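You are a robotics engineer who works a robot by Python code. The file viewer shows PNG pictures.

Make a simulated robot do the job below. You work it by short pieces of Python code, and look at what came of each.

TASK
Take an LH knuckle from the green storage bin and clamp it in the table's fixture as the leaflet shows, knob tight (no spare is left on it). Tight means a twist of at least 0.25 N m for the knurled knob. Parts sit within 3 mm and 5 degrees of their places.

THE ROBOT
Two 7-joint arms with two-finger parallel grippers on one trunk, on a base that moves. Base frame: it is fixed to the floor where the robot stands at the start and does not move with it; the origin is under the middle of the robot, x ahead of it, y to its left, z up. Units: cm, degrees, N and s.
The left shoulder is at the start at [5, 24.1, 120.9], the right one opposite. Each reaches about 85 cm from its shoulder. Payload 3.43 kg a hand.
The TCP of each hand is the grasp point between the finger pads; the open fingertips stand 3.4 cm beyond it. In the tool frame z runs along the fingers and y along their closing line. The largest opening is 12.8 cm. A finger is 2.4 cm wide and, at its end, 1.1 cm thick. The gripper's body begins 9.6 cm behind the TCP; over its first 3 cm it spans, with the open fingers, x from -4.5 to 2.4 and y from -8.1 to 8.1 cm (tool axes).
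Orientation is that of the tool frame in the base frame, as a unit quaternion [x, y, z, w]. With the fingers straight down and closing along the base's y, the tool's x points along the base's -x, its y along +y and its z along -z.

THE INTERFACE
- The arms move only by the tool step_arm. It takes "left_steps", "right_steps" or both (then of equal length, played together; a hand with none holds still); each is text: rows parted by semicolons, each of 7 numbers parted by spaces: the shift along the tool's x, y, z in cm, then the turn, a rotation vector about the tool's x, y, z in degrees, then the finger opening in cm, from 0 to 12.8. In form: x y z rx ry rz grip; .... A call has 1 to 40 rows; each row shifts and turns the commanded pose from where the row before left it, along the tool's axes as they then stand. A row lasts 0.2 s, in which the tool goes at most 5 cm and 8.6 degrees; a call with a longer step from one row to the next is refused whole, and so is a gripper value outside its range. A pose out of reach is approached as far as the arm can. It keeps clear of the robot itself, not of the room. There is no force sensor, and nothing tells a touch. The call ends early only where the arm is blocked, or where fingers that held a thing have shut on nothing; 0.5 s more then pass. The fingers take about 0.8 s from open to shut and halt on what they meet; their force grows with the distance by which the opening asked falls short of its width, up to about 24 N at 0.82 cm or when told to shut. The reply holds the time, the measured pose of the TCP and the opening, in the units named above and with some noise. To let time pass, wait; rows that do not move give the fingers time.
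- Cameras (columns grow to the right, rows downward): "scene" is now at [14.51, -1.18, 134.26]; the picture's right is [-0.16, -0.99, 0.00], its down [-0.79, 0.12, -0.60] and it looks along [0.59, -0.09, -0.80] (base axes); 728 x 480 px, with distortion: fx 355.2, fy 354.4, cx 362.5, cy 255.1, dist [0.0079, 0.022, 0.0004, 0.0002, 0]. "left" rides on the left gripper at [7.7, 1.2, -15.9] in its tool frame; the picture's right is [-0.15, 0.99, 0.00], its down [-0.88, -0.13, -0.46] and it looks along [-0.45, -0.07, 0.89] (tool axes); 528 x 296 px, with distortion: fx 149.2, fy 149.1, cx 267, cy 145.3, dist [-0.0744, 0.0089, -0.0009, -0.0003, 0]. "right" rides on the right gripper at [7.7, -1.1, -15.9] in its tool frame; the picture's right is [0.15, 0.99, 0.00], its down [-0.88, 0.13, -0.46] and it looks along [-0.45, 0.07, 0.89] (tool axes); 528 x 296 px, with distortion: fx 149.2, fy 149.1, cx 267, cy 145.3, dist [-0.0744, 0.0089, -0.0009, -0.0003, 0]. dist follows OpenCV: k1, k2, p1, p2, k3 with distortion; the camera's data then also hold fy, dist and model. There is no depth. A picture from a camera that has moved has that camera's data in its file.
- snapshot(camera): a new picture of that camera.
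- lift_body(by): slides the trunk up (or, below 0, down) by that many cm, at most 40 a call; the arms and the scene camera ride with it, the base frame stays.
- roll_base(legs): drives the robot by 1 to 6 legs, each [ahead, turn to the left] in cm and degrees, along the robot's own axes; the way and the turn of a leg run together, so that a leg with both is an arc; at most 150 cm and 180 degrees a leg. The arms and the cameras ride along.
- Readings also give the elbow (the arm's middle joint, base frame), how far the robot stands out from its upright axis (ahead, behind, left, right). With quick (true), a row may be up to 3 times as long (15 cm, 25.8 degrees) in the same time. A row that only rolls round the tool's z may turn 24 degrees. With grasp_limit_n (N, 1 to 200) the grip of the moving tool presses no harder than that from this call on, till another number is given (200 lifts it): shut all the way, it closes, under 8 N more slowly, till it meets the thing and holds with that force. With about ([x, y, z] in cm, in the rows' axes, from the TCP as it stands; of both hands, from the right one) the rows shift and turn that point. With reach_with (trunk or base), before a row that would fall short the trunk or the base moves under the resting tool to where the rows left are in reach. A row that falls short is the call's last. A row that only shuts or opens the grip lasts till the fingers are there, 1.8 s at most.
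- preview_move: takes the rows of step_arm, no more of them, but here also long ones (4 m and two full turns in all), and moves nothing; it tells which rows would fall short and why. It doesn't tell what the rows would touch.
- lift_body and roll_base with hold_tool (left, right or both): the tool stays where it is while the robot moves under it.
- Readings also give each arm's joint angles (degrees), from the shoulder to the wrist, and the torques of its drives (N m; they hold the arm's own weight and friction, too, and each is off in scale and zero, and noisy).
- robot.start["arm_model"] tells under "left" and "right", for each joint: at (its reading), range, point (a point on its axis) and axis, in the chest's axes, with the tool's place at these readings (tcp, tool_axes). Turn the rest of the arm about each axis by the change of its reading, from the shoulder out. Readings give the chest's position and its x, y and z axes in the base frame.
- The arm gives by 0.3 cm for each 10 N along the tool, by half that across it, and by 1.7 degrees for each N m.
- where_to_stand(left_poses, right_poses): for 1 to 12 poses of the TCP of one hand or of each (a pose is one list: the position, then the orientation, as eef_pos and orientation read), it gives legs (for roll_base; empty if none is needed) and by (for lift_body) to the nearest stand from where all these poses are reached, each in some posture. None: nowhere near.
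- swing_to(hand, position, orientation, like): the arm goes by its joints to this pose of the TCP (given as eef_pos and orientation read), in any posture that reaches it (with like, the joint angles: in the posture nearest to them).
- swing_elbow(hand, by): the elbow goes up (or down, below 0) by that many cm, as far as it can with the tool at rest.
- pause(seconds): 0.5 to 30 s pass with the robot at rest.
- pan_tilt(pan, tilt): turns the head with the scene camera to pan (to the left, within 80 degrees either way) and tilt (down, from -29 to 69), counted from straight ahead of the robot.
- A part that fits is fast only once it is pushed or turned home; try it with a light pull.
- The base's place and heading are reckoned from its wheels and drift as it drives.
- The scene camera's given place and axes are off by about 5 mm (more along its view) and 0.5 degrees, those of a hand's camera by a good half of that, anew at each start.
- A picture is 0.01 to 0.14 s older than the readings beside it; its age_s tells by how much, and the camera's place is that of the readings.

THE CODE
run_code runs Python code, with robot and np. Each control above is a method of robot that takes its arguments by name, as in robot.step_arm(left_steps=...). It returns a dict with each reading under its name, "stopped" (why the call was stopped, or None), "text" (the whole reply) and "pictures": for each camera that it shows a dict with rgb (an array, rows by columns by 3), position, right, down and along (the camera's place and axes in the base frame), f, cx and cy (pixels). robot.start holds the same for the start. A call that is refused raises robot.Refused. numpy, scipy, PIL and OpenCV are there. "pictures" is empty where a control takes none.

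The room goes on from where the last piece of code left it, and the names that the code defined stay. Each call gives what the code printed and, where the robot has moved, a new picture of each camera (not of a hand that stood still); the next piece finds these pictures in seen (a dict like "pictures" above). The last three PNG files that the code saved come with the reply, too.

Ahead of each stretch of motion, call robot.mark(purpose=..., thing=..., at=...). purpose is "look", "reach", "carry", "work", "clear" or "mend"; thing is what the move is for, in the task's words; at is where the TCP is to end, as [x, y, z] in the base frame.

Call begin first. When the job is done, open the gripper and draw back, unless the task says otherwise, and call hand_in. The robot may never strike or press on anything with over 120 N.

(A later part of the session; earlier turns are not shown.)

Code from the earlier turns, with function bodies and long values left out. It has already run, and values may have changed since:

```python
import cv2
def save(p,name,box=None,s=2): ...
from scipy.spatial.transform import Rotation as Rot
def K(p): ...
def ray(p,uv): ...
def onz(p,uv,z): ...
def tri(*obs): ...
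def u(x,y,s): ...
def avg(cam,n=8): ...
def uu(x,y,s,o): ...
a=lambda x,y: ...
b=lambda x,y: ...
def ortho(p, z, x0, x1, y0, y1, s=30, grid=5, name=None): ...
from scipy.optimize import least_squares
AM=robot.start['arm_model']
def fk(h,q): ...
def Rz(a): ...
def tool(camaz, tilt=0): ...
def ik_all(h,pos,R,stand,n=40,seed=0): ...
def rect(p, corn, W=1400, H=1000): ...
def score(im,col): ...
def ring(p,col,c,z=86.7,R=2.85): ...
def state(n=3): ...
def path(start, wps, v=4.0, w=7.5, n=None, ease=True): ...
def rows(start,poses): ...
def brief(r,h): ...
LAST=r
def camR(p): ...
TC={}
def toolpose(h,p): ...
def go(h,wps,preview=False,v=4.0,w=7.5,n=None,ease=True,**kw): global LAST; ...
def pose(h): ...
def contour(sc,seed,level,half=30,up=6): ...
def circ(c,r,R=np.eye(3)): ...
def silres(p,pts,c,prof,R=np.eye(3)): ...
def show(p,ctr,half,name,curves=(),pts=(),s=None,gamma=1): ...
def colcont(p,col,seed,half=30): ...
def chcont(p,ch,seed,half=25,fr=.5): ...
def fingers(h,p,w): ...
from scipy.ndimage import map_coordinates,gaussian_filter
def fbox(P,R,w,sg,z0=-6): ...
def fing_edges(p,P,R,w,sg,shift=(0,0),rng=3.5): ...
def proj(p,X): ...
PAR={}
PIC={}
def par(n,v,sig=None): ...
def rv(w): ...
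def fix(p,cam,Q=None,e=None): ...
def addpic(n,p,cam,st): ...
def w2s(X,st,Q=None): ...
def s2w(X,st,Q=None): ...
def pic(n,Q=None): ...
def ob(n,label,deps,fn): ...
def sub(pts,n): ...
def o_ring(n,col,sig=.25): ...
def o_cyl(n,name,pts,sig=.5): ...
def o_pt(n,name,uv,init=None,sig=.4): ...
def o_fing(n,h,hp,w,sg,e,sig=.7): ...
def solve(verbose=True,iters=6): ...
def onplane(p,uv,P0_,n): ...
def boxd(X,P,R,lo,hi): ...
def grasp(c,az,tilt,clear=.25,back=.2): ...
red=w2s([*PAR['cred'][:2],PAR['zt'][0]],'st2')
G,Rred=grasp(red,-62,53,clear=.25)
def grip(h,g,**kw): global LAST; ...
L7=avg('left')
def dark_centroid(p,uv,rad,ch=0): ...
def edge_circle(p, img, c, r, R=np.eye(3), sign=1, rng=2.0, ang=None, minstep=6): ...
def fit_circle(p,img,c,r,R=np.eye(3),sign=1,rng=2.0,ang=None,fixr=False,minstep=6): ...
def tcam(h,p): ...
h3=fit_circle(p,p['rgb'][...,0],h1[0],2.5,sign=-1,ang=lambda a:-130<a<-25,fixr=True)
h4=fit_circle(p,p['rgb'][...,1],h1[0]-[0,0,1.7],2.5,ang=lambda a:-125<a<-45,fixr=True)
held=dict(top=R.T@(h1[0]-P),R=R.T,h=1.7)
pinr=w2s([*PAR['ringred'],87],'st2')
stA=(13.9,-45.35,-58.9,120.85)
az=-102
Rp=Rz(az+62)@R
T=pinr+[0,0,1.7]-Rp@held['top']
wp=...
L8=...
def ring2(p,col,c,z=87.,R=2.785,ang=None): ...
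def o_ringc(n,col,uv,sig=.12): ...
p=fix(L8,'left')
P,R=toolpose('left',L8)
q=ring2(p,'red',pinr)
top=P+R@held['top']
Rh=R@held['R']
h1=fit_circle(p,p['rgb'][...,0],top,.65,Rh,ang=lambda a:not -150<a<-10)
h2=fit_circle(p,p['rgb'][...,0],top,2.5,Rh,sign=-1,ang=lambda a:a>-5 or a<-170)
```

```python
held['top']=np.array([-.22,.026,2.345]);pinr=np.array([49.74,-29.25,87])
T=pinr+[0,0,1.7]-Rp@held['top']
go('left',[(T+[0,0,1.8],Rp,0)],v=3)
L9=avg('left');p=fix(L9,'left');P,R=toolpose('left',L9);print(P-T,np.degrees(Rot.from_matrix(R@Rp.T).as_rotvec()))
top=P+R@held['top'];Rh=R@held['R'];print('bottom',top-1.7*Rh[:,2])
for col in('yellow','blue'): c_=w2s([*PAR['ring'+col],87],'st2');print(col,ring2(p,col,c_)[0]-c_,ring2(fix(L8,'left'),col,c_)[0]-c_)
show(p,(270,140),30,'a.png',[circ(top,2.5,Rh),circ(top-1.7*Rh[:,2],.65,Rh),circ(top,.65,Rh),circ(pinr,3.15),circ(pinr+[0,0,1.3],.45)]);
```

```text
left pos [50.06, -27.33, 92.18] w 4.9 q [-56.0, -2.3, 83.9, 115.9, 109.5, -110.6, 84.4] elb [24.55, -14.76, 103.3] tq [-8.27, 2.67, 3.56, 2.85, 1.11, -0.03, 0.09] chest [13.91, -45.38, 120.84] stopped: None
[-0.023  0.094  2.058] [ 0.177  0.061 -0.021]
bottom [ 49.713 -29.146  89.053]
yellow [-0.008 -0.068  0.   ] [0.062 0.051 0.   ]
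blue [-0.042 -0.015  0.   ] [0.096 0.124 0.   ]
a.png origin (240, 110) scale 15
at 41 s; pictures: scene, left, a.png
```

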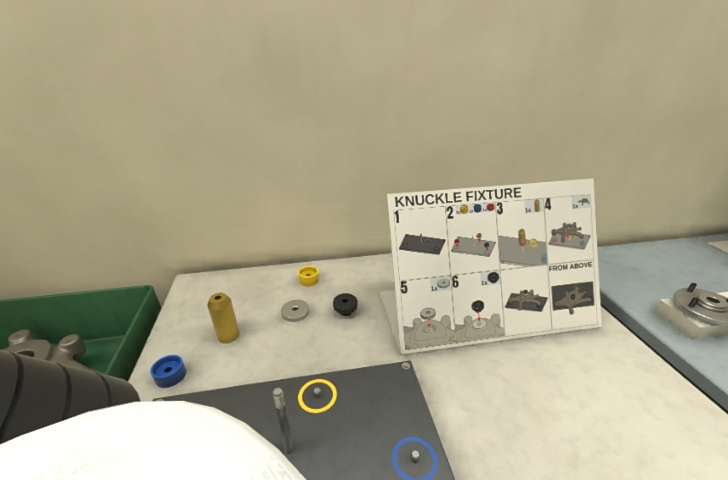

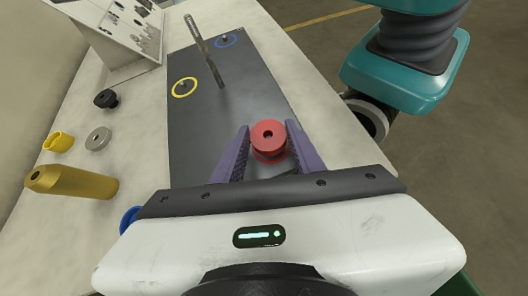

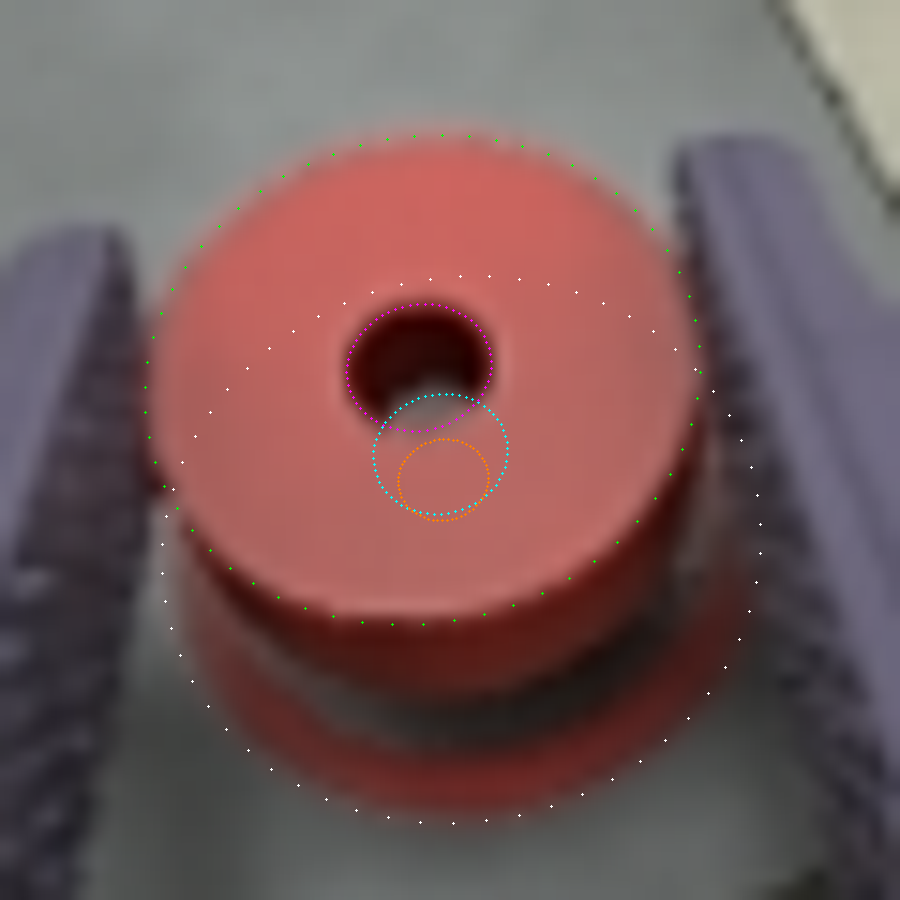

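```python
sc=score(p['rgb'],'red')
f=fit_circle(p,sc,pinr,3.12,sign=-1,ang=lambda a:-165<a<-15,minstep=3);print(f)
p8=fix(L8,'left');f8=fit_circle(p8,score(p8['rgb'],'red'),pinr,3.12,sign=-1,ang=lambda a:a<20 or a>165,minstep=3);print(f8)
f=fit_circle(p,sc,pinr,f8[1],sign=-1,ang=lambda a:-165<a<-15,minstep=3,fixr=True);print(f)
d=(f[0]+pinr)/2-(top-1.7*Rh[:,2]);print(d)
go('left',[(P+[d[0],d[1],-.6],R,0),(P+[d[0],d[1],-2.0],R,0)],v=.6)
L10=avg('left');p=fix(L10,'left');P,R=toolpose('left',L10);print(P-T,np.degrees(Rot.from_matrix(R@Rp.T).as_rotvec()))
top=P+R@held['top'];Rh=R@held['R'];print('bottom',top-1.7*Rh[:,2])
show(p,(270,140),30,'a.png',[circ(top,2.5,Rh),circ(top-1.7*Rh[:,2],2.5,Rh),circ(top,.65,Rh),circ(pinr,3.15),circ(pinr+[0,0,1.3],.45)]);
```

```text
(array([ 49.651, -29.254,  87.   ]), np.float64(3.106598778729714), 25, np.float64(0.0911666850208896))
(array([ 49.761, -29.253,  87.   ]), np.float64(3.117029816441951), 35, np.float64(0.08992795401829747))
(array([ 49.647, -29.265,  87.   ]), np.float64(3.1170286541243923), 25, np.float64(0.0908643685686606))
[-0.02  -0.112 -2.053]
left pos [50.12, -27.46, 90.25] w 4.9 q [-54.8, -2.7, 81.6, 114.1, 106.5, -109.9, 81.9] elb [24.6, -15.15, 102.74] tq [-7.27, 2.96, 3.24, 2.3, 0.62, 0.41, 0.05] chest [13.88, -45.36, 120.84] stopped: None
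[-0.038 -0.075  0.033] [ 0.143  0.087 -0.154]
bottom [ 49.692 -29.315  87.03 ]
a.png origin (240, 110) scale 15
at 42 s; pictures: scene, left, a.png
```

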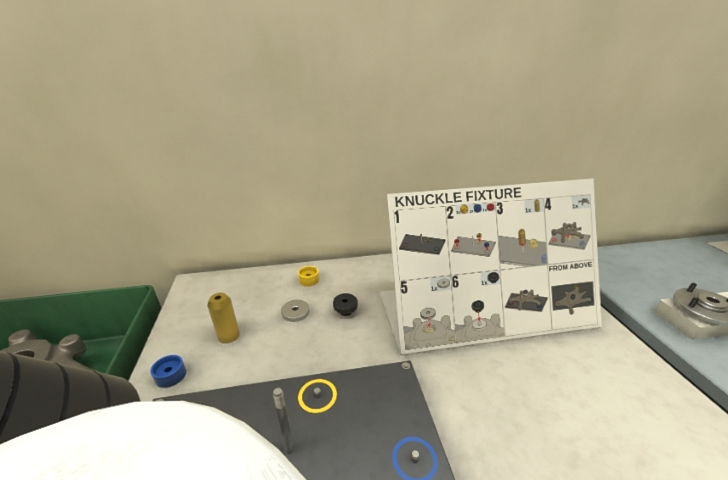

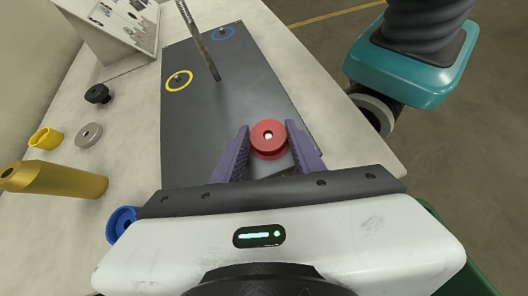

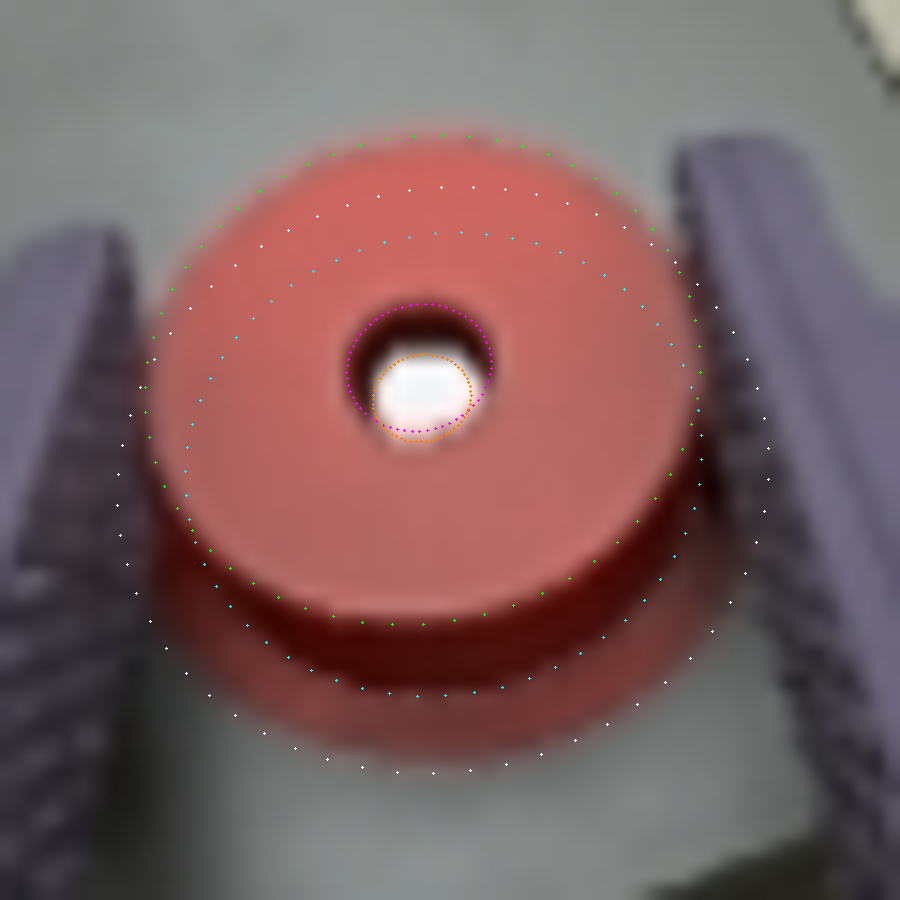

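```python
robot.mark(purpose="work",thing="press the red support home",at=(P+[0,0,-.2]).round(1).tolist())
go('left',[(P+[0,0,-.2],R,0)],v=.6);print(pose('left')[0]-P)
up=P+[3,4,17]
robot.mark(purpose="clear",thing="red support",at=up.round(1).tolist())
grip('left',7.5)
wp=[(P+[.3,1,3],R,7.5),(up,tool(-100,35),7.5)]
q=go('left',wp,preview=True)
if 'every row' in q['text']: go('left',wp)
L11=avg('left');p=fix(L11,'left')
show(p,proj(p,pinr)[0],30,'a.png',[circ(pinr,2.5),circ(pinr+[0,0,1.7],2.5),circ(pinr+[0,0,1.7],.65)]);
```

```text
left pos [50.11, -27.47, 90.25] w 4.9 q [-54.8, -2.8, 81.7, 114.2, 106.5, -109.8, 81.8] elb [24.6, -15.15, 102.74] tq [-7.24, 2.67, 2.39, 2.03, -0.19, 0.28, -0.05] chest [13.87, -45.36, 120.85] stopped: None
[-0.162  0.006 -0.079]
left pos [50.12, -27.56, 90.2] w 7.49 q [-54.6, -2.9, 81.4, 114.1, 106.2, -109.7, 81.6] elb [24.56, -15.55, 102.77] tq [-8.44, 3.35, 3.6, 2.5, 1.03, -0.17, 0.02] chest [13.89, -45.38, 120.83] stopped: None
7 rows
left hand would fall short: row 6, 7 (row 6: joint 1, 6 at its end (1 is at the shoulder); short by 1.4 cm and 2.0 degrees; another posture of the arm reaches the last pose; with reach_with the robot looks for a place from which the rows are in reach)
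a.png origin (238, 109) scale 15
at 43 s; pictures: scene, left, a.png
```

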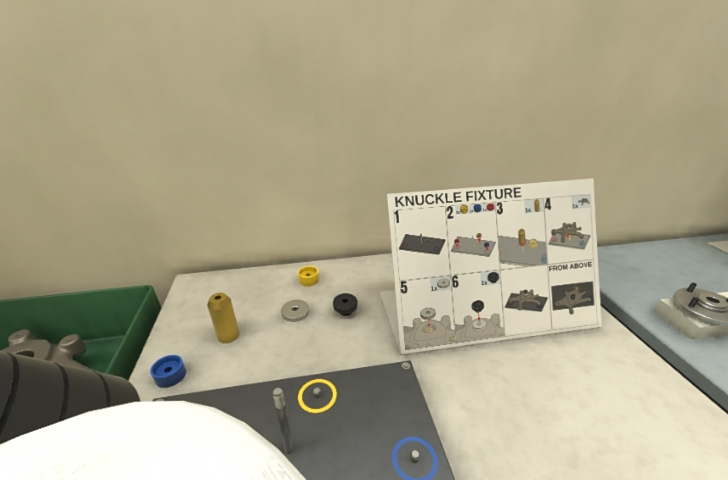

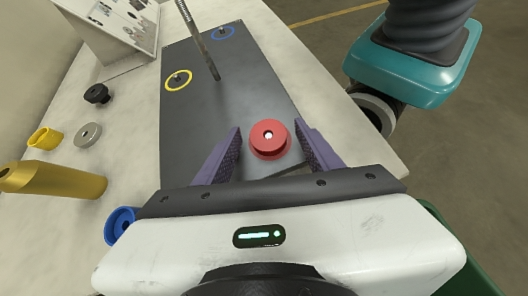

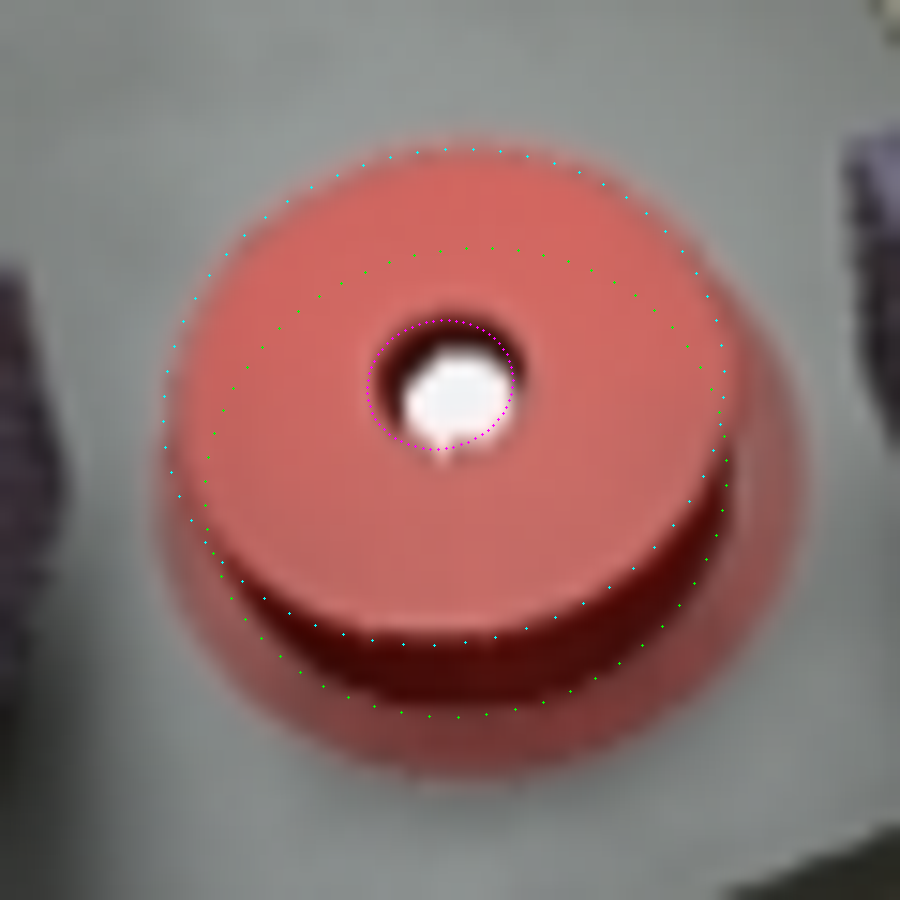

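```python
def ik_near(h,pos,R,stand,q0,wq=.002):
    x,y,hd,z=stand;C=Rz(hd);o=np.array([x,y,z]);p=C.T@(np.array(pos)-o);Rc=C.T@R;rg=np.array(AM[h]['range']);q0=np.clip(q0,rg[:,0]+.6,rg[:,1]-.6)
    def f(q):
        a,b,_,_=fk(h,q);return np.r_[a-p,20*Rot.from_matrix(Rc.T@b).as_rotvec(),wq*(q-q0)]
    s=least_squares(f,q0,bounds=(rg[:,0]+.5,rg[:,1]-.5),max_nfev=40);return s.x,np.linalg.norm(s.fun[:6])
stud=w2s(PAR['studtop'],'st2');blue=w2s([*PAR['cblue'][:2],85],'st2');yel=w2s([*PAR['cyellow'][:2],85],'st2');print(stud,blue,yel)
slv=np.array([81.2,-32.2,85])
def armpts(h,q,stand):
    x,y,hd,z=stand;C=Rz(hd);o=np.array([x,y,z]);t,R,pts,_=fk(h,q);pts=pts@C.T+o;t=C@t+o;R=C@R
    S=[np.c_[np.linspace(pts[1],pts[3],8),np.full(8,6.)],np.c_[np.linspace(pts[3],pts[5],10),np.full(10,4.5)],np.c_[np.linspace(pts[5],t-13*R[:,2],4),np.full(4,4.5)]]
    for sg in(-1,1): S.append(np.c_[np.linspace(t-12*R[:,2]+sg*5*R[:,1],t+2.4*R[:,2]+sg*4.3*R[:,1],7),np.linspace(3,1.3,7)])
    S.append([[*(t+R@TC[h][0]),3]])
    return np.vstack(S),t,R,pts
def clear(S,cyls):
    d=[(S[S[:,0]>27,2]-S[S[:,0]>27,3]).min()-87 if (S[:,0]>27).any() else 99]
    for c,r,zt in cyls: d.append((np.hypot(np.maximum(0,np.linalg.norm(S[:,:2]-c[:2],axis=1)-r),np.maximum(0,S[:,2]-zt))-S[:,3]).min())
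    return np.array(d)
cyls=[(stud,.7,99.7),(slv,2.5,95),(pinr,2.5,88.7)]
P,R=pose('left');qc=np.array(LAST['left_joint angles'])
lift=P+[2,8,9];q1,e=ik_near('left',lift,R,stA,qc);print(q1,e)
for az in(-100,-70,-130):
    for s in ik_all('left',blue+[0,0,13],tool(az),stA,16):
        if s[1][2]<115: continue
        cl=[];dev=0;zm=999
        for t in np.linspace(0,1,25):
            S,tt,_,pts=armpts('left',q1*(1-t)+s[0]*t,stA);cl.append(clear(S,cyls));dev=max(dev,np.linalg.norm(np.cross(tt-lift,(blue+[0,0,13]-lift)/np.linalg.norm(blue+[0,0,13]-lift))));zm=min(zm,tt[2])
        print(az,s[0],s[1],np.min(cl,0).round(1),round(dev,1),round(zm,1))
```

```text
[ 55.302 -45.632  99.62 ] [ 72.425 -23.862  85.   ] [ 97.591 -47.969  85.   ]
[ -65.5      5.277   92.947  104.513  120.878 -114.5     82.618] 1.1019708220232427
-100 [ 31. 139. -78. 111. -54.  49. -78.] [ 50. -17. 140.] [-8.2 11.2 -1.3  3.4] 44.1 84.4
-100 [ 126.   27.   96.  111.   65.   59. -170.] [ 62. -48. 137.] [-2.  -5.5  3.1 -1.6] 30.2 97.6
-100 [ 92.  25.  89. 111. -92. -89.   2.] [ 64. -53. 122.] [-7.7 -5.8  0.8 -1.9] 13.2 84.8
-100 [ 83.  25.  87. 111. -87. -97.   3.] [ 64. -52. 118.] [-8.1 -5.8  0.8 -2. ] 13.7 84.3
-70 [ 163.   32.  102.  111. -162.  -36.   74.] [ 57. -34. 145.] [-4.6 -5.2  2.5 -1.8] 10.5 87.4
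-70 [  7. 144. -77. 111. 156. -37. 109.] [ 53. -25. 145.] [-3.2 -2.1  2.2  5.5] 35.7 89.0
-70 [ 12. 143. -77. 111. -32.  39. -64.] [ 52. -23. 144.] [-9.3 10.2 -0.8  2.8] 38.5 83.1
-70 [ 156.   31.  101.  111.   29.   38. -115.] [ 58. -37. 144.] [-1.9 -6.   1.9 -1.7] 30.6 96.9
-70 [ 137.   28.   98.  111.   55.   50. -134.] [ 60. -44. 140.] [-1.9 -6.   2.9 -1.6] 30.4 97.4
-70 [ 35. 139. -79. 111. 123. -52. 134.] [ 50. -15. 139.] [ 0.2 -1.4  0.7  4.7] 35.8 92.1
-70 [ 65. 135. -83. 111. -77.  73. -36.] [ 47.  -9. 130.] [-6.4 10.9  0.7  3.3] 54.5 86.3
-70 [ 94.  25.  89. 111. -93. -88.  32.] [ 64. -53. 123.] [-7.3 -6.   1.3 -1.9] 13.1 84.9
-70 [ 92.  25.  89. 111. -92. -89.  32.] [ 64. -53. 122.] [-7.4 -5.8  1.5 -1.9] 13.2 84.8
-130 [  5. 144. -77. 111. 158. -36.  47.] [ 53. -26. 145.] [-1.9 -2.2  2.9  5.2] 35.7 88.6
-130 [  25.  140.  -78.  111.  -48.   46. -112.] [ 51. -18. 142.] [-8.5 11.8 -0.2  3.3] 42.2 84.0
-130 [ 91.  25.  89. 111. -91. -90. -28.] [ 64. -53. 121.] [-7.8 -5.5  0.1 -1.9] 13.2 84.8
-130 [ 87.  25.  88. 111. -88. -94. -28.] [ 64. -53. 119.] [-8.  -6.  -0.3 -1.9] 13.4 84.6
at 43 s; pictures: none, as the robot has not moved
```

```python
def sim(h,q,poses,stand,k=0.,marg=25,km=0.,W=None,sub_=2):
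    x,y,hd,z=stand;C=Rz(hd);o=np.array([x,y,z]);q=np.array(q,float);rg=np.array(AM[h]['range']);out=[];W=np.ones(7) if W is None else np.array(W,float)
    for pos,R,_ in poses:
        p=C.T@(pos-o);Rc=C.T@R
        for it in range(sub_+2):
            t,Rt,pts,ax=fk(h,q);J=np.vstack([np.cross(ax,t-pts).T,20*ax.T]);e=np.r_[p-t,20*Rot.from_matrix(Rc@Rt.T).as_rotvec()]/max(1,sub_-it)
            w=W.copy()
            g=np.radians(k*(np.clip(rg[:,0]+marg-q,0,None)-np.clip(q-rg[:,1]+marg,0,None))-km*(q-rg.mean(1)))/(sub_+2)
            for j in range(3):
                Ji=(w[:,None]*J.T)@np.linalg.inv((J*w)@J.T+.05*np.eye(6));dq=np.degrees(Ji@e+(np.eye(7)-Ji@J)@(g*(w>1e-3)))
                bad=((q+dq<rg[:,0])|(q+dq>rg[:,1]))&(w>1e-3)
                if not bad.any(): break
                w[bad]=1e-6
            q=np.clip(q+dq,rg[:,0],rg[:,1])
        out.append((q.copy(),np.linalg.norm(fk(h,q)[0]-p)))
    return out
def fkw(h,q,stand):
    S,t,R,pts=armpts(h,q,stand);U,_,V=np.linalg.svd(R);return t,U@V
qA=[124.7,12.4,-106.3,85,124.4,-86.3,66.6];qB=[108.2,84.9,-127.4,73.9,130.1,-27.4,137.8];qC=[74.7,60.4,-100.7,48,143,-20.2,129.2];qD=[67.8,50.2,-89.1,30.6,142.6,-26.4,122.4];qE=[-57.7,1.8,94.1,118.7,120.2,-115.2,95];qF=[-56,-2.3,83.9,115.9,109.5,-110.6,84.4]
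MV=[(qA,[(np.array([60,-56,115.]),tool(200,0),11),(np.array([84,-51,106.]),tool(270,30),9),(np.array([94.5,-61,97.]),tool(-65,50),8.5)],qB),(qB,[(*fkw('left',qC,stA),0)],qC),(qD,[(G-8*Rred[:,2]+[0,0,1.5],Rred,0),(np.array([92,-57,102.]),Rred,0),(np.array([68,-35,105.]),tool(-82,53),0),(T+[.5,.5,9],Rp,0)],qE),(qE,[(*fkw('left',qF,stA),0)],qF)]
for kw in(dict(),dict(k=.3),dict(k=1),dict(k=.3,marg=40),dict(km=.02),dict(km=.05)):
    print(kw)
    for a_,w_,b_ in MV:
        o=sim('left',a_,path((*fkw('left',a_,stA),0),w_),stA,**kw);print('  ',(o[-1][0]-b_).round(0),np.min([clear(armpts('left',x[0],stA)[0][:18],cyls) for x in o],0).round(1))
```

```text
{}
   [ 16.  -2. -18.   0.   5.   2.  -2.] [20.7 18.7 15.6 21.9]
   [  6.  -1. -12.  -0.  15.   2.  -8.] [13.2 14.2 15.1 25. ]
   [ 113.  145. -214.   -7.   43.   43.  -52.] [12.1 11.5 15.4 23.4]
   [ 4. -0.  2.  0. -2. -3.  1.] [10.9 22.7 30.8 18.5]
{'k': 0.3}
   [ 12.  -1. -13.   0.   2.   1.  -1.] [20.7 19.5 15.5 23.4]
   [ 4. -0. -7. -0.  8.  1. -5.] [13.2 13.9 15.1 24.7]
   [ 113.  145. -214.   -7.   44.   43.  -52.] [12.1 11.4 15.4 23.4]
   [ 1. -0.  0.  0. -0. -1.  0.] [11.9 22.7 30.8 19. ]
{'k': 1}
   [ 1.  0. -0.  0. -2.  0.  2.] [20.7 19.5 15.5 23.7]
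   [ 1. -0. -1.  0.  1.  0. -1.] [13.2 13.6 15.  24.3]
   [ 147.  145. -201.  -10.   11.   23.  -12.] [ 9.9 11.4 15.4 14.3]
   [-2.  0. -1.  0.  1.  2. -1.] [12.9 22.7 30.8 19.5]
{'k': 0.3, 'marg': 40}
   [-4.  0.  5.  0. -3. -0.  2.] [20.7 19.5 15.4 24.7]
   [-0.  0.  0.  0. -0. -0.  0.] [13.2 13.5 15.  24.2]
   [ 154.  145. -199.  -11.    7.   16.   -6.] [12.1 11.3 15.3 23.3]
   [ 1. -0.  1. -0. -0. -1.  0.] [11.9 22.7 30.8 19. ]
{'km': 0.02}
   [-16.   1.  18.   0.  -5.  -1.   4.] [20.7 19.3 15.3 25.4]
   [ 3. -0. -5. -0.  6.  1. -3.] [13.2 13.8 15.  24.6]
   [ 143.  145. -203.  -10.   14.   26.  -16.] [12.1 11.4 15.3 23.3]
   [ 2. -0.  2. -0. -1. -2.  1.] [11.4 22.7 30.8 18.8]
{'km': 0.05}
   [-51.   1.  56.   0. -11.  -3.   6.] [20.7 19.  15.  25.2]
   [-3.  0.  6. -0. -6. -1.  3.] [13.2 13.2 14.9 23.8]
   [ 132.  145. -207.   -9.   23.   33.  -28.] [12.1 11.2 15.1 23.1]
   [-0.  0. -0. -0.  0.  0. -0.] [12.2 22.7 30.8 19.2]
at 43 s; pictures: none, as the robot has not moved
```

```python
def test(h,wps,stand,q=None,start=None,cy=None,every=6):
    q=LAST[h+'_joint angles'] if q is None else q
    o=sim(h,q,path((*fkw(h,q,stand),0),wps),stand,k=.3,marg=40)
    for i in list(range(every-1,len(o)-1,every))+[len(o)-1]: print('   ',i,o[i][0].round(0),armpts(h,o[i][0],stand)[3][3].round(0),round(o[i][1],2))
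    print('   clear',np.min([clear(armpts(h,x[0],stand)[0][:22],cy or cyls) for x in o],0).round(1),'err',round(max(x[1] for x in o),2));return o[-1][0]
for az in(-100,-135):
    print(az)
    wp=[(P+[.5,1,3],R,7.5),(np.array([61,-23,98.]),tool((az-102)/2,28),7.5),(blue+[0,0,11],tool(az),7.5),(blue+[0,0,4],tool(az),7.5)]
    q=test('left',wp,stA);go('left',wp,preview=True)
    for az2 in(az,az-40,az-70):
        print(' ->',az2);test('left',[(blue+[0,0,12],tool(az),0),(np.array([68,-48,104]),tool((az+az2)/2),0),(np.array([53,-62,103]),tool(az2),0),(np.array([51.8,-62.8,91]),tool(az2),0)],stA,q,every=40)
```

```text
-100
    5 [ -65.   25.   92.  115.   98. -107.  103.] [ 37.  -8. 109.] 0.0
    11 [ -56.   40.   70.  109.   67. -101.  111.] [ 46. -10. 108.] 0.0
   clear [ 7.8 21.9  7.4 10. ] err 0.0
12 rows
every row is in reach
 -> -100
    18 [-42. 146.  11. 123. 129. -32. 170.] [ 61. -45. 139.] 1.6
   clear [11.9 12.1  8.2 18.6] err 7.62
 -> -140
    18 [-57. 133.  37. 128.  92. -56. 169.] [ 66. -42. 131.] 0.0
   clear [11.9 12.9  8.2 18.6] err 0.0
 -> -170
    19 [-58. 132.  38. 128.  91. -57. 139.] [ 66. -42. 131.] 0.0
   clear [11.8 12.9  8.2 18.6] err 0.0
-135
    5 [ -65.   28.   91.  111.  102. -113.   86.] [ 39.  -8. 110.] 0.0
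    11 [ -58.   41.   72.  110.   69. -102.   76.] [ 46. -10. 108.] 0.0
    12 [ -56.   40.   70.  109.   67. -101.   75.] [ 46. -11. 108.] 0.0
   clear [ 7.8 21.8  7.4 10. ] err 0.0
13 rows
every row is in reach
 -> -135
    18 [-47. 146.  23. 128. 100. -40. 172.] [ 62. -46. 137.] 0.0
   clear [11.9 12.9  8.2 18.5] err 0.0
 -> -175
    18 [-58. 132.  39. 128.  91. -57. 134.] [ 66. -42. 131.] 0.0
   clear [11.9 12.9  8.2 18.5] err 0.0
 -> -205
    19 [-58. 132.  38. 128.  91. -57. 104.] [ 66. -42. 131.] 0.0
   clear [11.8 12.9  8.2 18.5] err 0.0
at 43 s; pictures: scene
```

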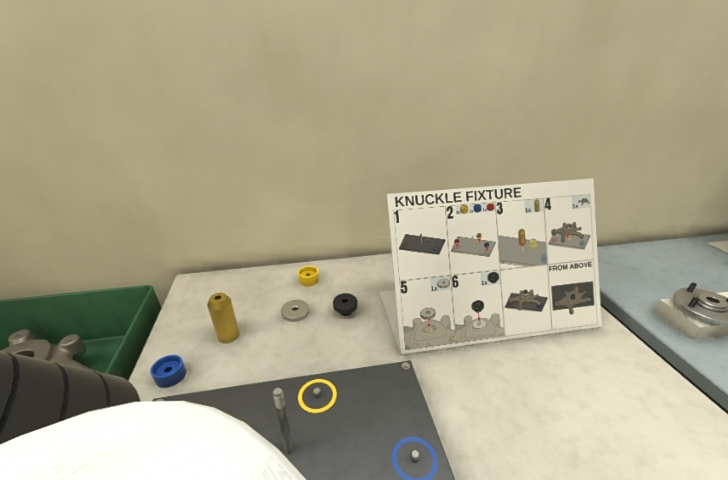

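```python
az=-130;Rb=tool(az)
robot.mark(purpose="reach",thing="blue support (leaflet step 2)",at=(blue+[0,0,3.9]).round(1).tolist())
wp=[(P+[.5,1,3],R,7.5),(np.array([61,-23,98.]),tool((az-102)/2,28),7.5),(blue+[0,0,9],Rb,7.5)]
go('left',wp)
L12=avg('left');addpic('L12',L12,'left','st2');p=pic('L12');print(pose('left'))
sd=proj(p,blue+[0,0,1.5])[0];pts=colcont(L12,'blue',sd,28)
show(p,sd,40,'a.png',[circ(blue,2.4),circ(blue+[0,0,2.6],2.4),circ(blue+[0,0,1.7],.65)]+fingers('left',L12,7.5),pts);
```

```text
left pos [72.74, -24.03, 94.24] w 7.49 q [-59.6, 43.4, 78.2, 110.8, 72.5, -106.7, 82.7] elb [47.4, -9.9, 109.88] tq [-2.98, 5.97, 4.61, 1.66, -0.09, 0.11, 0.09] chest [14.0, -45.27, 121.03] stopped: None
(array([ 72.578, -24.203,  94.008]), array([[-0.646, -0.764, -0.001],
       [-0.764,  0.646,  0.005],
       [-0.003,  0.004, -1.   ]]))
a.png origin (229, 80) scale 11
at 46 s; pictures: scene, left, a.png
```

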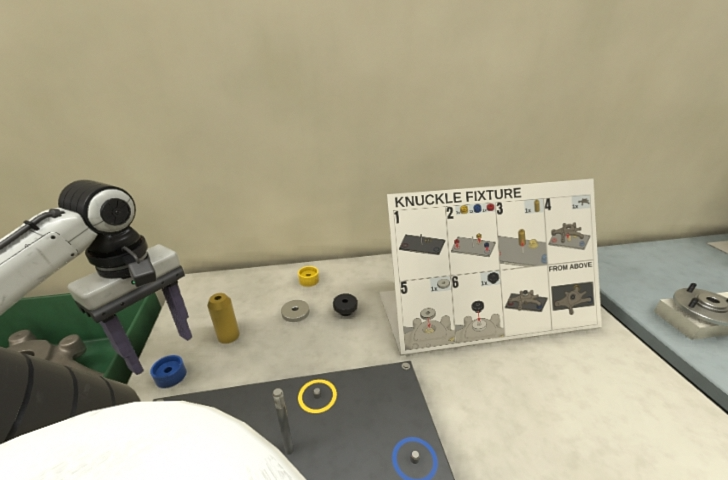

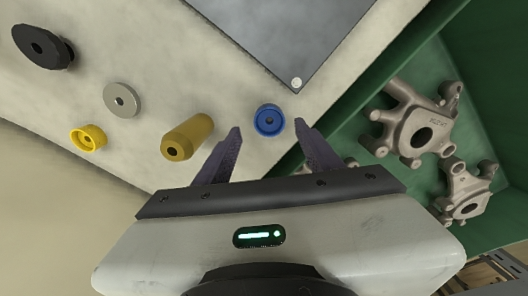

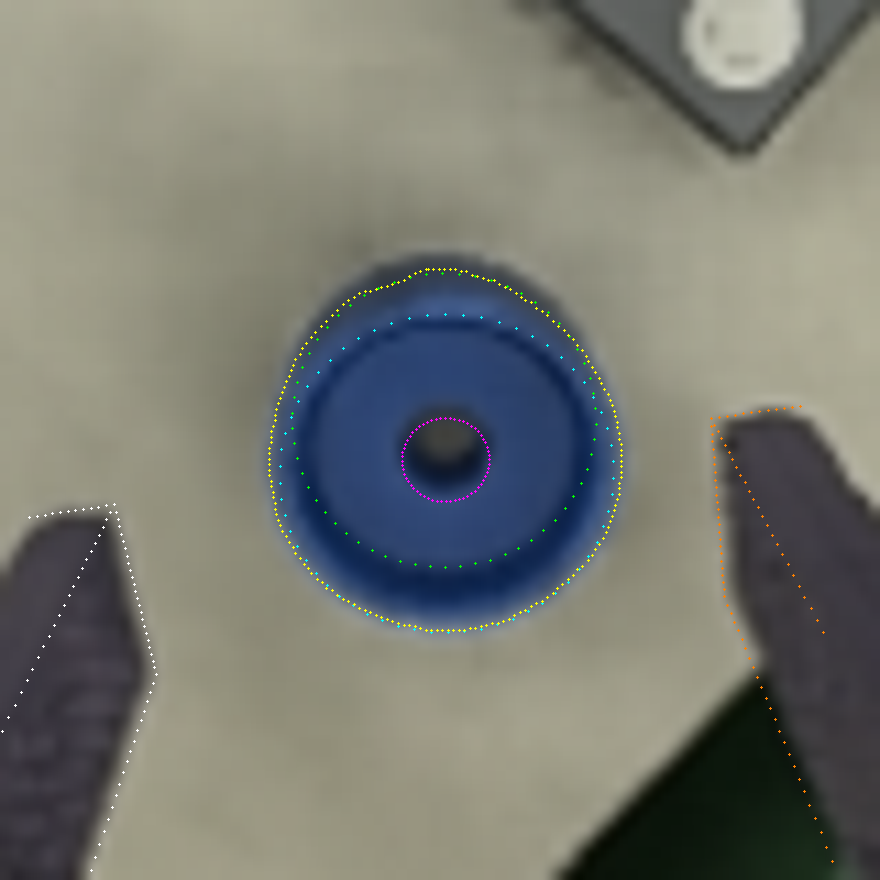

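```python
S12=avg('scene')
pts=chcont(L12,0,sd,24)
f=least_squares(lambda v:silres(p,pts,[v[0],v[1],85],[(v[2],0),(v[2],v[3])]),[*blue[:2],2.5,2.6],loss='soft_l1',f_scale=.2);print(f.x,np.std(f.fun))
h1=fit_circle(p,p['rgb'][...,2],[*f.x[:2],86.65],.65);print(h1)
blue=np.r_[(f.x[:2]+h1[0][:2])/2,85]
go('left',[(blue+[0,0,3.9],Rb,7.5)],v=2.5)
grip('left',0)
L13=avg('left');p=fix(L13,'left');P,R=toolpose('left',L13);print(P)
h1=fit_circle(p,p['rgb'][...,2],[*blue[:2],86.65],.65);print(h1,R.T@(h1[0]-P))
h2=fit_circle(p,p['rgb'][...,0],[*blue[:2],87.65],2.5,ang=lambda a:-145<a<-25,fixr=True);print(h2,R.T@(h2[0]-P))
h3=fit_circle(p,p['rgb'][...,0],[*blue[:2],85],2.5,ang=lambda a:45<a<140,fixr=True);print(h3,R.T@(h3[0]-P))
c_=h1[0]-[0,0,1.65]
show(p,proj(p,h1[0])[0],30,'a.png',[circ(c_,2.5),circ(c_+[0,0,2.65],2.5),circ(h1[0],.65)]);
```

```text
[ 72.331 -23.991   2.496   2.436] 0.16027944697207594
(array([ 72.3  , -23.992,  86.65 ]), np.float64(0.659511743289221), 60, np.float64(0.10739668816968777))
left pos [72.24, -23.8, 88.94] w 7.49 q [-54.6, 39.2, 69.8, 109.3, 65.6, -102.1, 79.7] elb [45.6, -10.78, 107.02] tq [-3.2, 7.66, 4.28, 2.09, -0.06, 0.07, 0.05] chest [14.0, -45.27, 121.04] stopped: None
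left pos [72.2, -23.73, 88.9] w 4.93 q [-54.6, 39.2, 69.9, 109.3, 65.6, -102.2, 79.7] elb [45.6, -10.78, 107.02] tq [-3.05, 7.56, 4.18, 2.09, -0.06, 0.0, 0.04] chest [14.0, -45.27, 121.04] stopped: None
[ 72.133 -23.945  88.955]
(array([ 72.08 , -23.968,  86.65 ]), np.float64(0.6305660697627944), 60, np.float64(0.1515350187064331)) [0.054 0.019 2.305]
(array([ 72.067, -23.973,  87.65 ]), np.float64(2.5000034354646297), 22, np.float64(0.1420797271922479)) [0.066 0.029 1.305]
(array([ 72.077, -23.954,  85.   ]), np.float64(2.4999989782664724), 16, np.float64(0.0998298074286531)) [0.047 0.027 3.955]
a.png origin (237, 102) scale 15
at 49 s; pictures: scene, left, a.png
```

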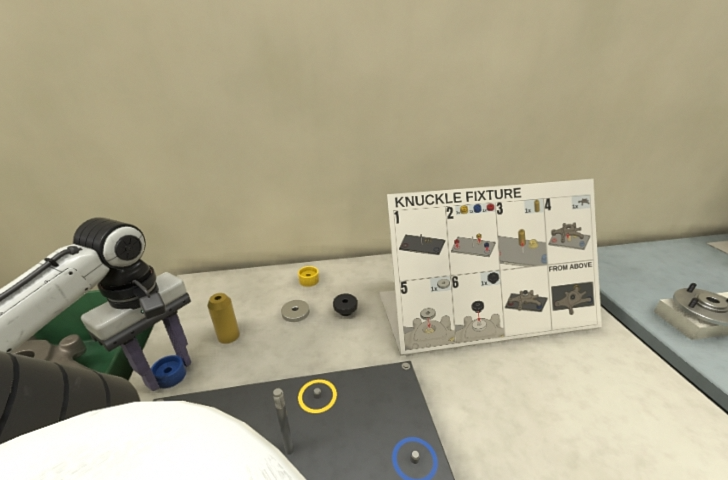

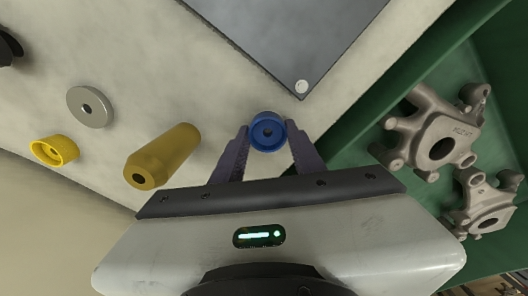

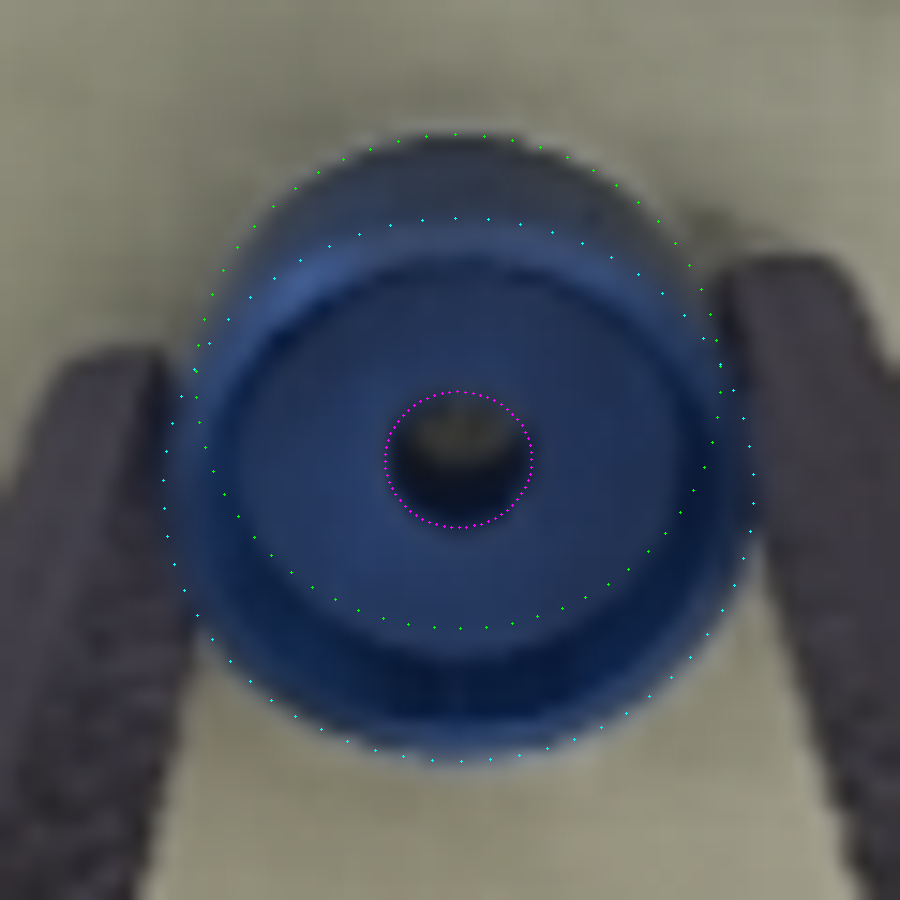

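```python
held=dict(bot=np.array([.055,.025,3.95]),R=R.T)
pinb=w2s([*PAR['ringblue'],87],'st2');Rp=Rz(-45)@R;T=pinb-Rp@held['bot']
wp=[(P+[-.5,-1,6],R,0),(np.array([67.5,-42,99.]),Rz(-20)@R,0),(np.array([62,-56,99.5]),Rz(-35)@R,0),(T+[0,0,6],Rp,0)]
test('left',wp+[(T,Rp,0)],stA)
q=go('left',wp+[(T,Rp,0)],preview=True)
if 'every row' in q['text']:
    robot.mark(purpose="carry",thing="blue support onto the blue pin",at=T.round(1).tolist())
    go('left',wp)
    L14=avg('left');S14=avg('scene');p=fix(L14,'left');P,R=toolpose('left',L14);print(P-T)
    bot=P+R@held['bot'];Rh=R@held['R']
    show(p,(268,122),35,'a.png',[circ(bot,2.5,Rh),circ(bot+2.65*Rh[:,2],2.5,Rh),circ(bot+1.65*Rh[:,2],.65,Rh),circ(pinb,3.12),circ(pinb+[0,0,1.3],.45)],gamma=.7)
```

```text
5 [ -50.   57.   70.  125.   81. -114.   98.] [ 54. -14. 111.] 0.0
    11 [-42. 108.  41. 127.  99. -80. 119.] [ 66. -29. 128.] 0.0
    16 [-57. 133.  37. 128.  92. -56. 134.] [ 66. -42. 131.] 0.0
   clear [11.8 11.6  8.4 18.1] err 0.0
17 rows
every row is in reach
left pos [51.96, -62.27, 97.08] w 4.93 q [-50.3, 126.5, 44.0, 130.8, 99.5, -66.9, 130.4] elb [65.9, -38.43, 132.35] tq [9.12, 2.91, 4.06, -1.36, 0.04, 0.12, 0.02] chest [13.84, -45.29, 120.87] stopped: None
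[0.124 0.466 6.051]
a.png origin (233, 87) scale 12
at 52 s; pictures: scene, left, a.png
```

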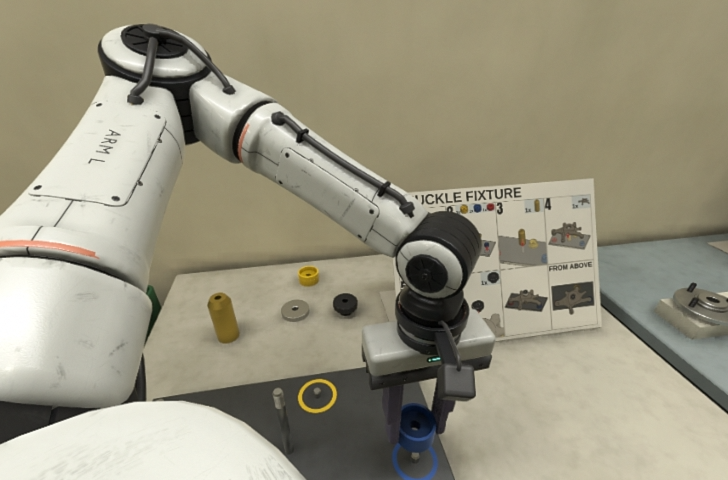

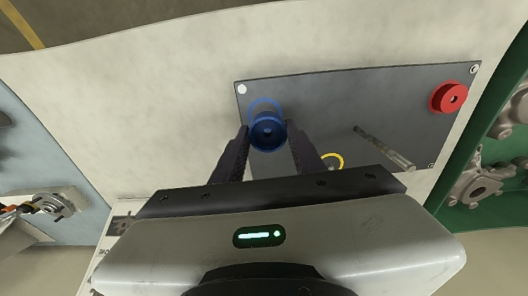

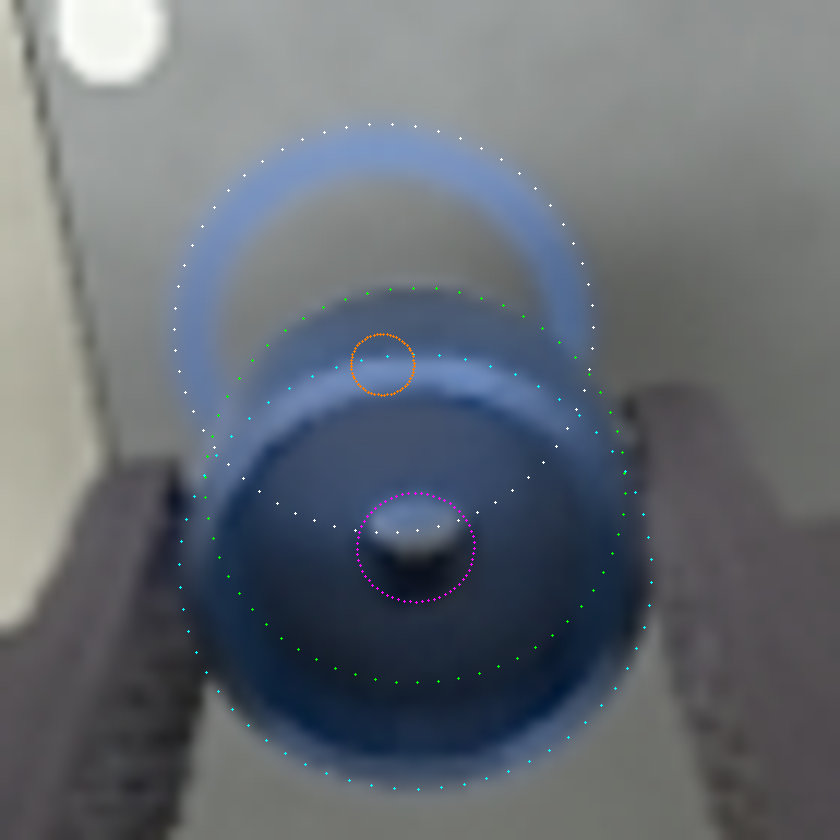

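```python
def ringout(p,col,c,ang):
    return fit_circle(p,score(p['rgb'],col),c,3.115,sign=-1,ang=ang,minstep=2.5,fixr=True)
f=ringout(p,'blue',pinb,lambda a:a>5 or a<-170);print(f,pinb,ring2(p,'blue',pinb,ang=lambda a:a>15))
tgt=(f[0]+pinb)/2;T=tgt-Rp@held['bot']
go('left',[(T+[0,0,1.9],Rp,0)],v=2)
L15=avg('left');S15=avg('scene');p=fix(L15,'left');P,R=toolpose('left',L15);print(P-T,np.degrees(Rot.from_matrix(R@Rp.T).as_rotvec()))
bot=P+R@held['bot'];Rh=R@held['R']
f=ringout(p,'blue',pinb,lambda a:20<a<165);print(f,bot,'d',f[0]-bot)
show(p,(268,128),30,'a.png',[circ(bot,2.5,Rh),circ(bot+2.65*Rh[:,2],2.5,Rh),circ(bot+1.65*Rh[:,2],.65,Rh),circ(f[0],3.12),circ(f[0]+[0,0,1.3],.45)],gamma=.7)
s=fix(S15,'scene');show(s,(415,448),30,'b.png',[circ(bot,2.5,Rh),circ(bot+2.65*Rh[:,2],2.5,Rh),circ(bot+1.65*Rh[:,2],.65,Rh),circ(pinb,3.12),circ(pinb+[0,0,1.3],.45)],gamma=.7);
```

```text
(array([ 51.881, -62.849,  87.   ]), np.float64(3.1150043161713303), 30, np.float64(0.08996237990625816)) [ 51.84  -62.792  87.   ] (array([ 51.871, -62.834,  87.   ]), np.float64(2.7954830407767255), np.int64(33), np.float64(0.006369323706031719))
left pos [51.91, -62.91, 92.88] w 4.93 q [-54.6, 131.1, 38.9, 128.7, 95.0, -58.7, 131.9] elb [65.93, -41.21, 131.77] tq [10.53, 2.12, 3.71, -0.5, -0.15, 0.04, 0.07] chest [13.85, -45.29, 120.91] stopped: None
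[-0.095 -0.147  1.883] [-0.015  0.088 -0.085]
(array([ 51.742, -62.724,  87.   ]), np.float64(3.115002021309243), 23, np.float64(0.13836563332969642)) [ 51.759 -62.968  88.884] d [-0.017  0.244 -1.884]
a.png origin (238, 98) scale 15
b.png origin (385, 418) scale 15
at 54 s; pictures: scene, left, a.png, b.png
```

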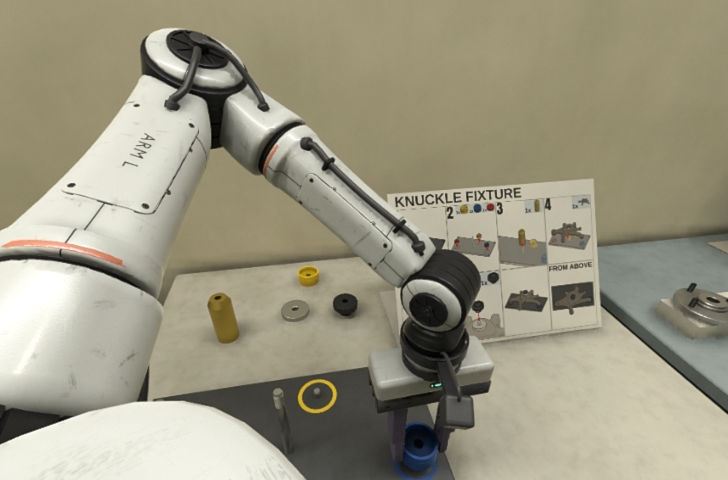

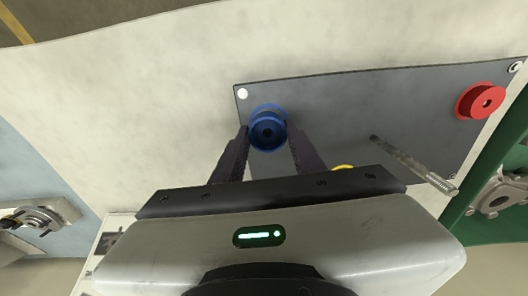

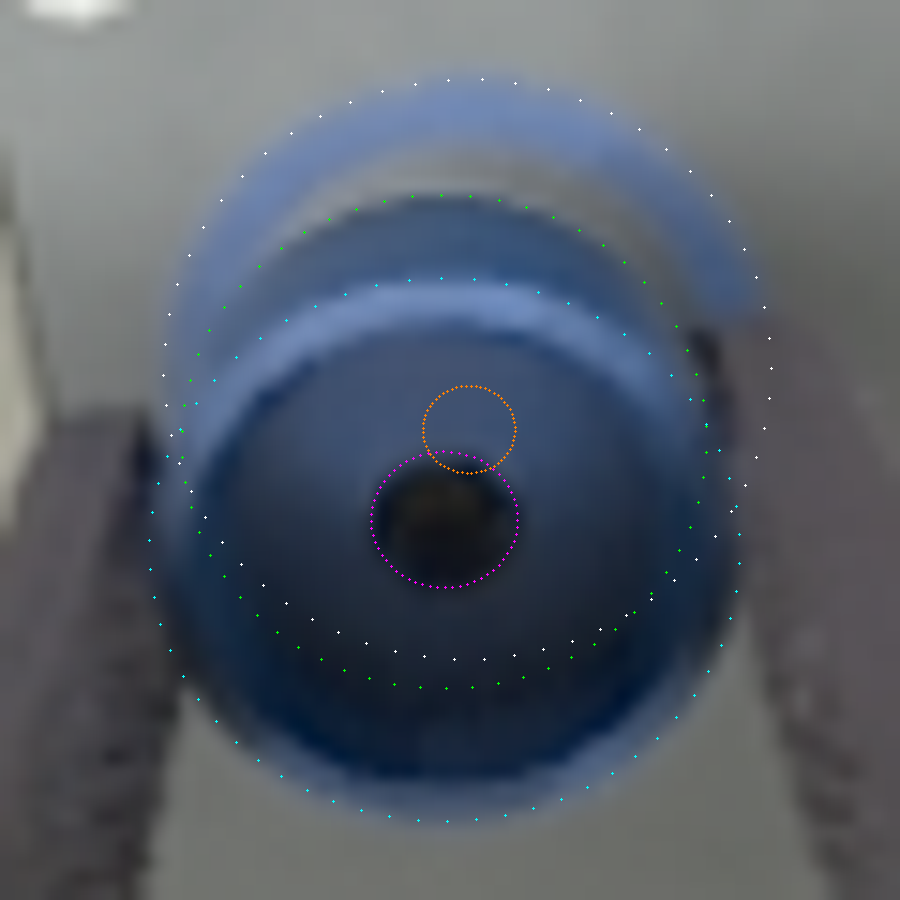

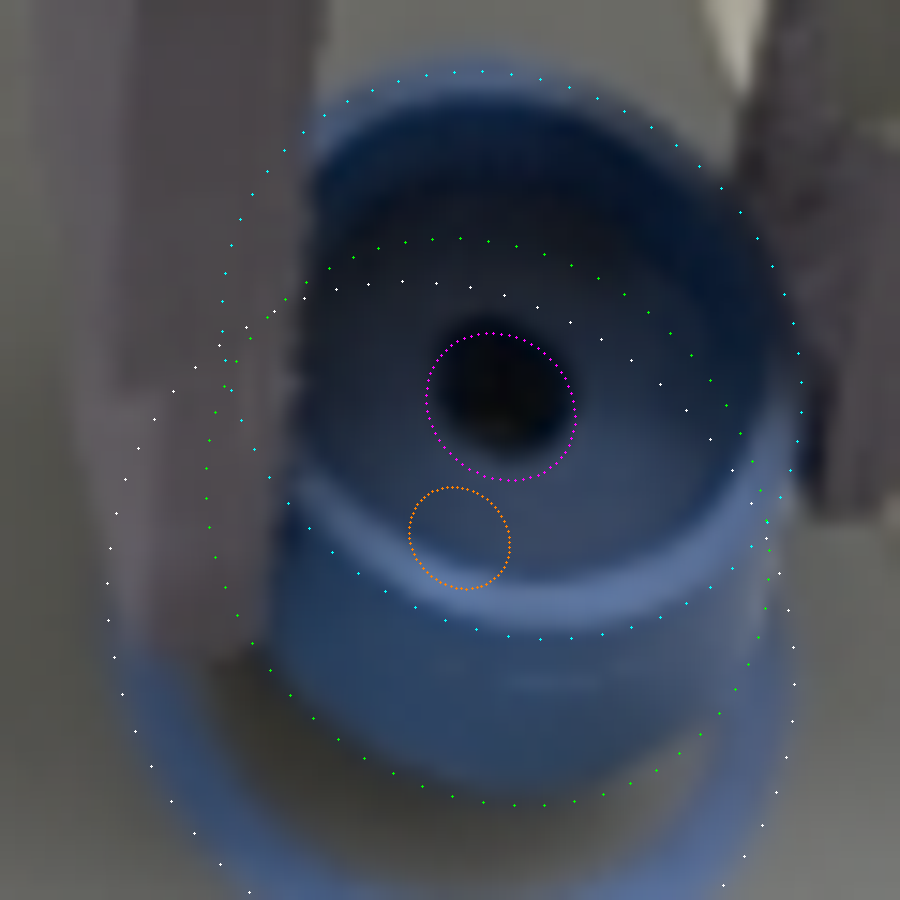

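```python
d=np.array([-.04,.21,0])
go('left',[(P+d+[0,0,-.2],R,0),(P+d+[0,0,-2.02],R,0)],v=.45)
L16=avg('left');S16=avg('scene');p=fix(L16,'left');P,R=toolpose('left',L16);print(P-T,np.degrees(Rot.from_matrix(R@Rp.T).as_rotvec()))
bot=P+R@held['bot'];Rh=R@held['R']
f=ringout(p,'blue',pinb,lambda a:30<a<155);print(f,bot,'d',f[0]-bot)
show(p,(268,128),30,'a.png',[circ(bot,2.5,Rh),circ(bot+2.65*Rh[:,2],2.5,Rh),circ(bot+1.65*Rh[:,2],.65,Rh),circ(f[0],3.12),circ(f[0]+[0,0,1.3],.45)],gamma=.7);
```

```text
left pos [51.91, -62.75, 91.03] w 4.93 q [-57.4, 132.2, 37.6, 128.1, 91.7, -56.3, 133.6] elb [66.11, -42.27, 131.11] tq [8.19, 3.03, 3.42, -0.81, -0.21, 0.5, 0.02] chest [13.83, -45.34, 120.91] stopped: None
[-0.124  0.036  0.004] [ 0.051  0.083 -0.123]
(array([ 51.753, -62.726,  87.   ]), np.float64(3.115000241880752), 20, np.float64(0.13511090095019995)) [ 51.73  -62.781  87.004] d [ 0.023  0.055 -0.004]
a.png origin (238, 98) scale 15
at 55 s; pictures: scene, left, a.png
```

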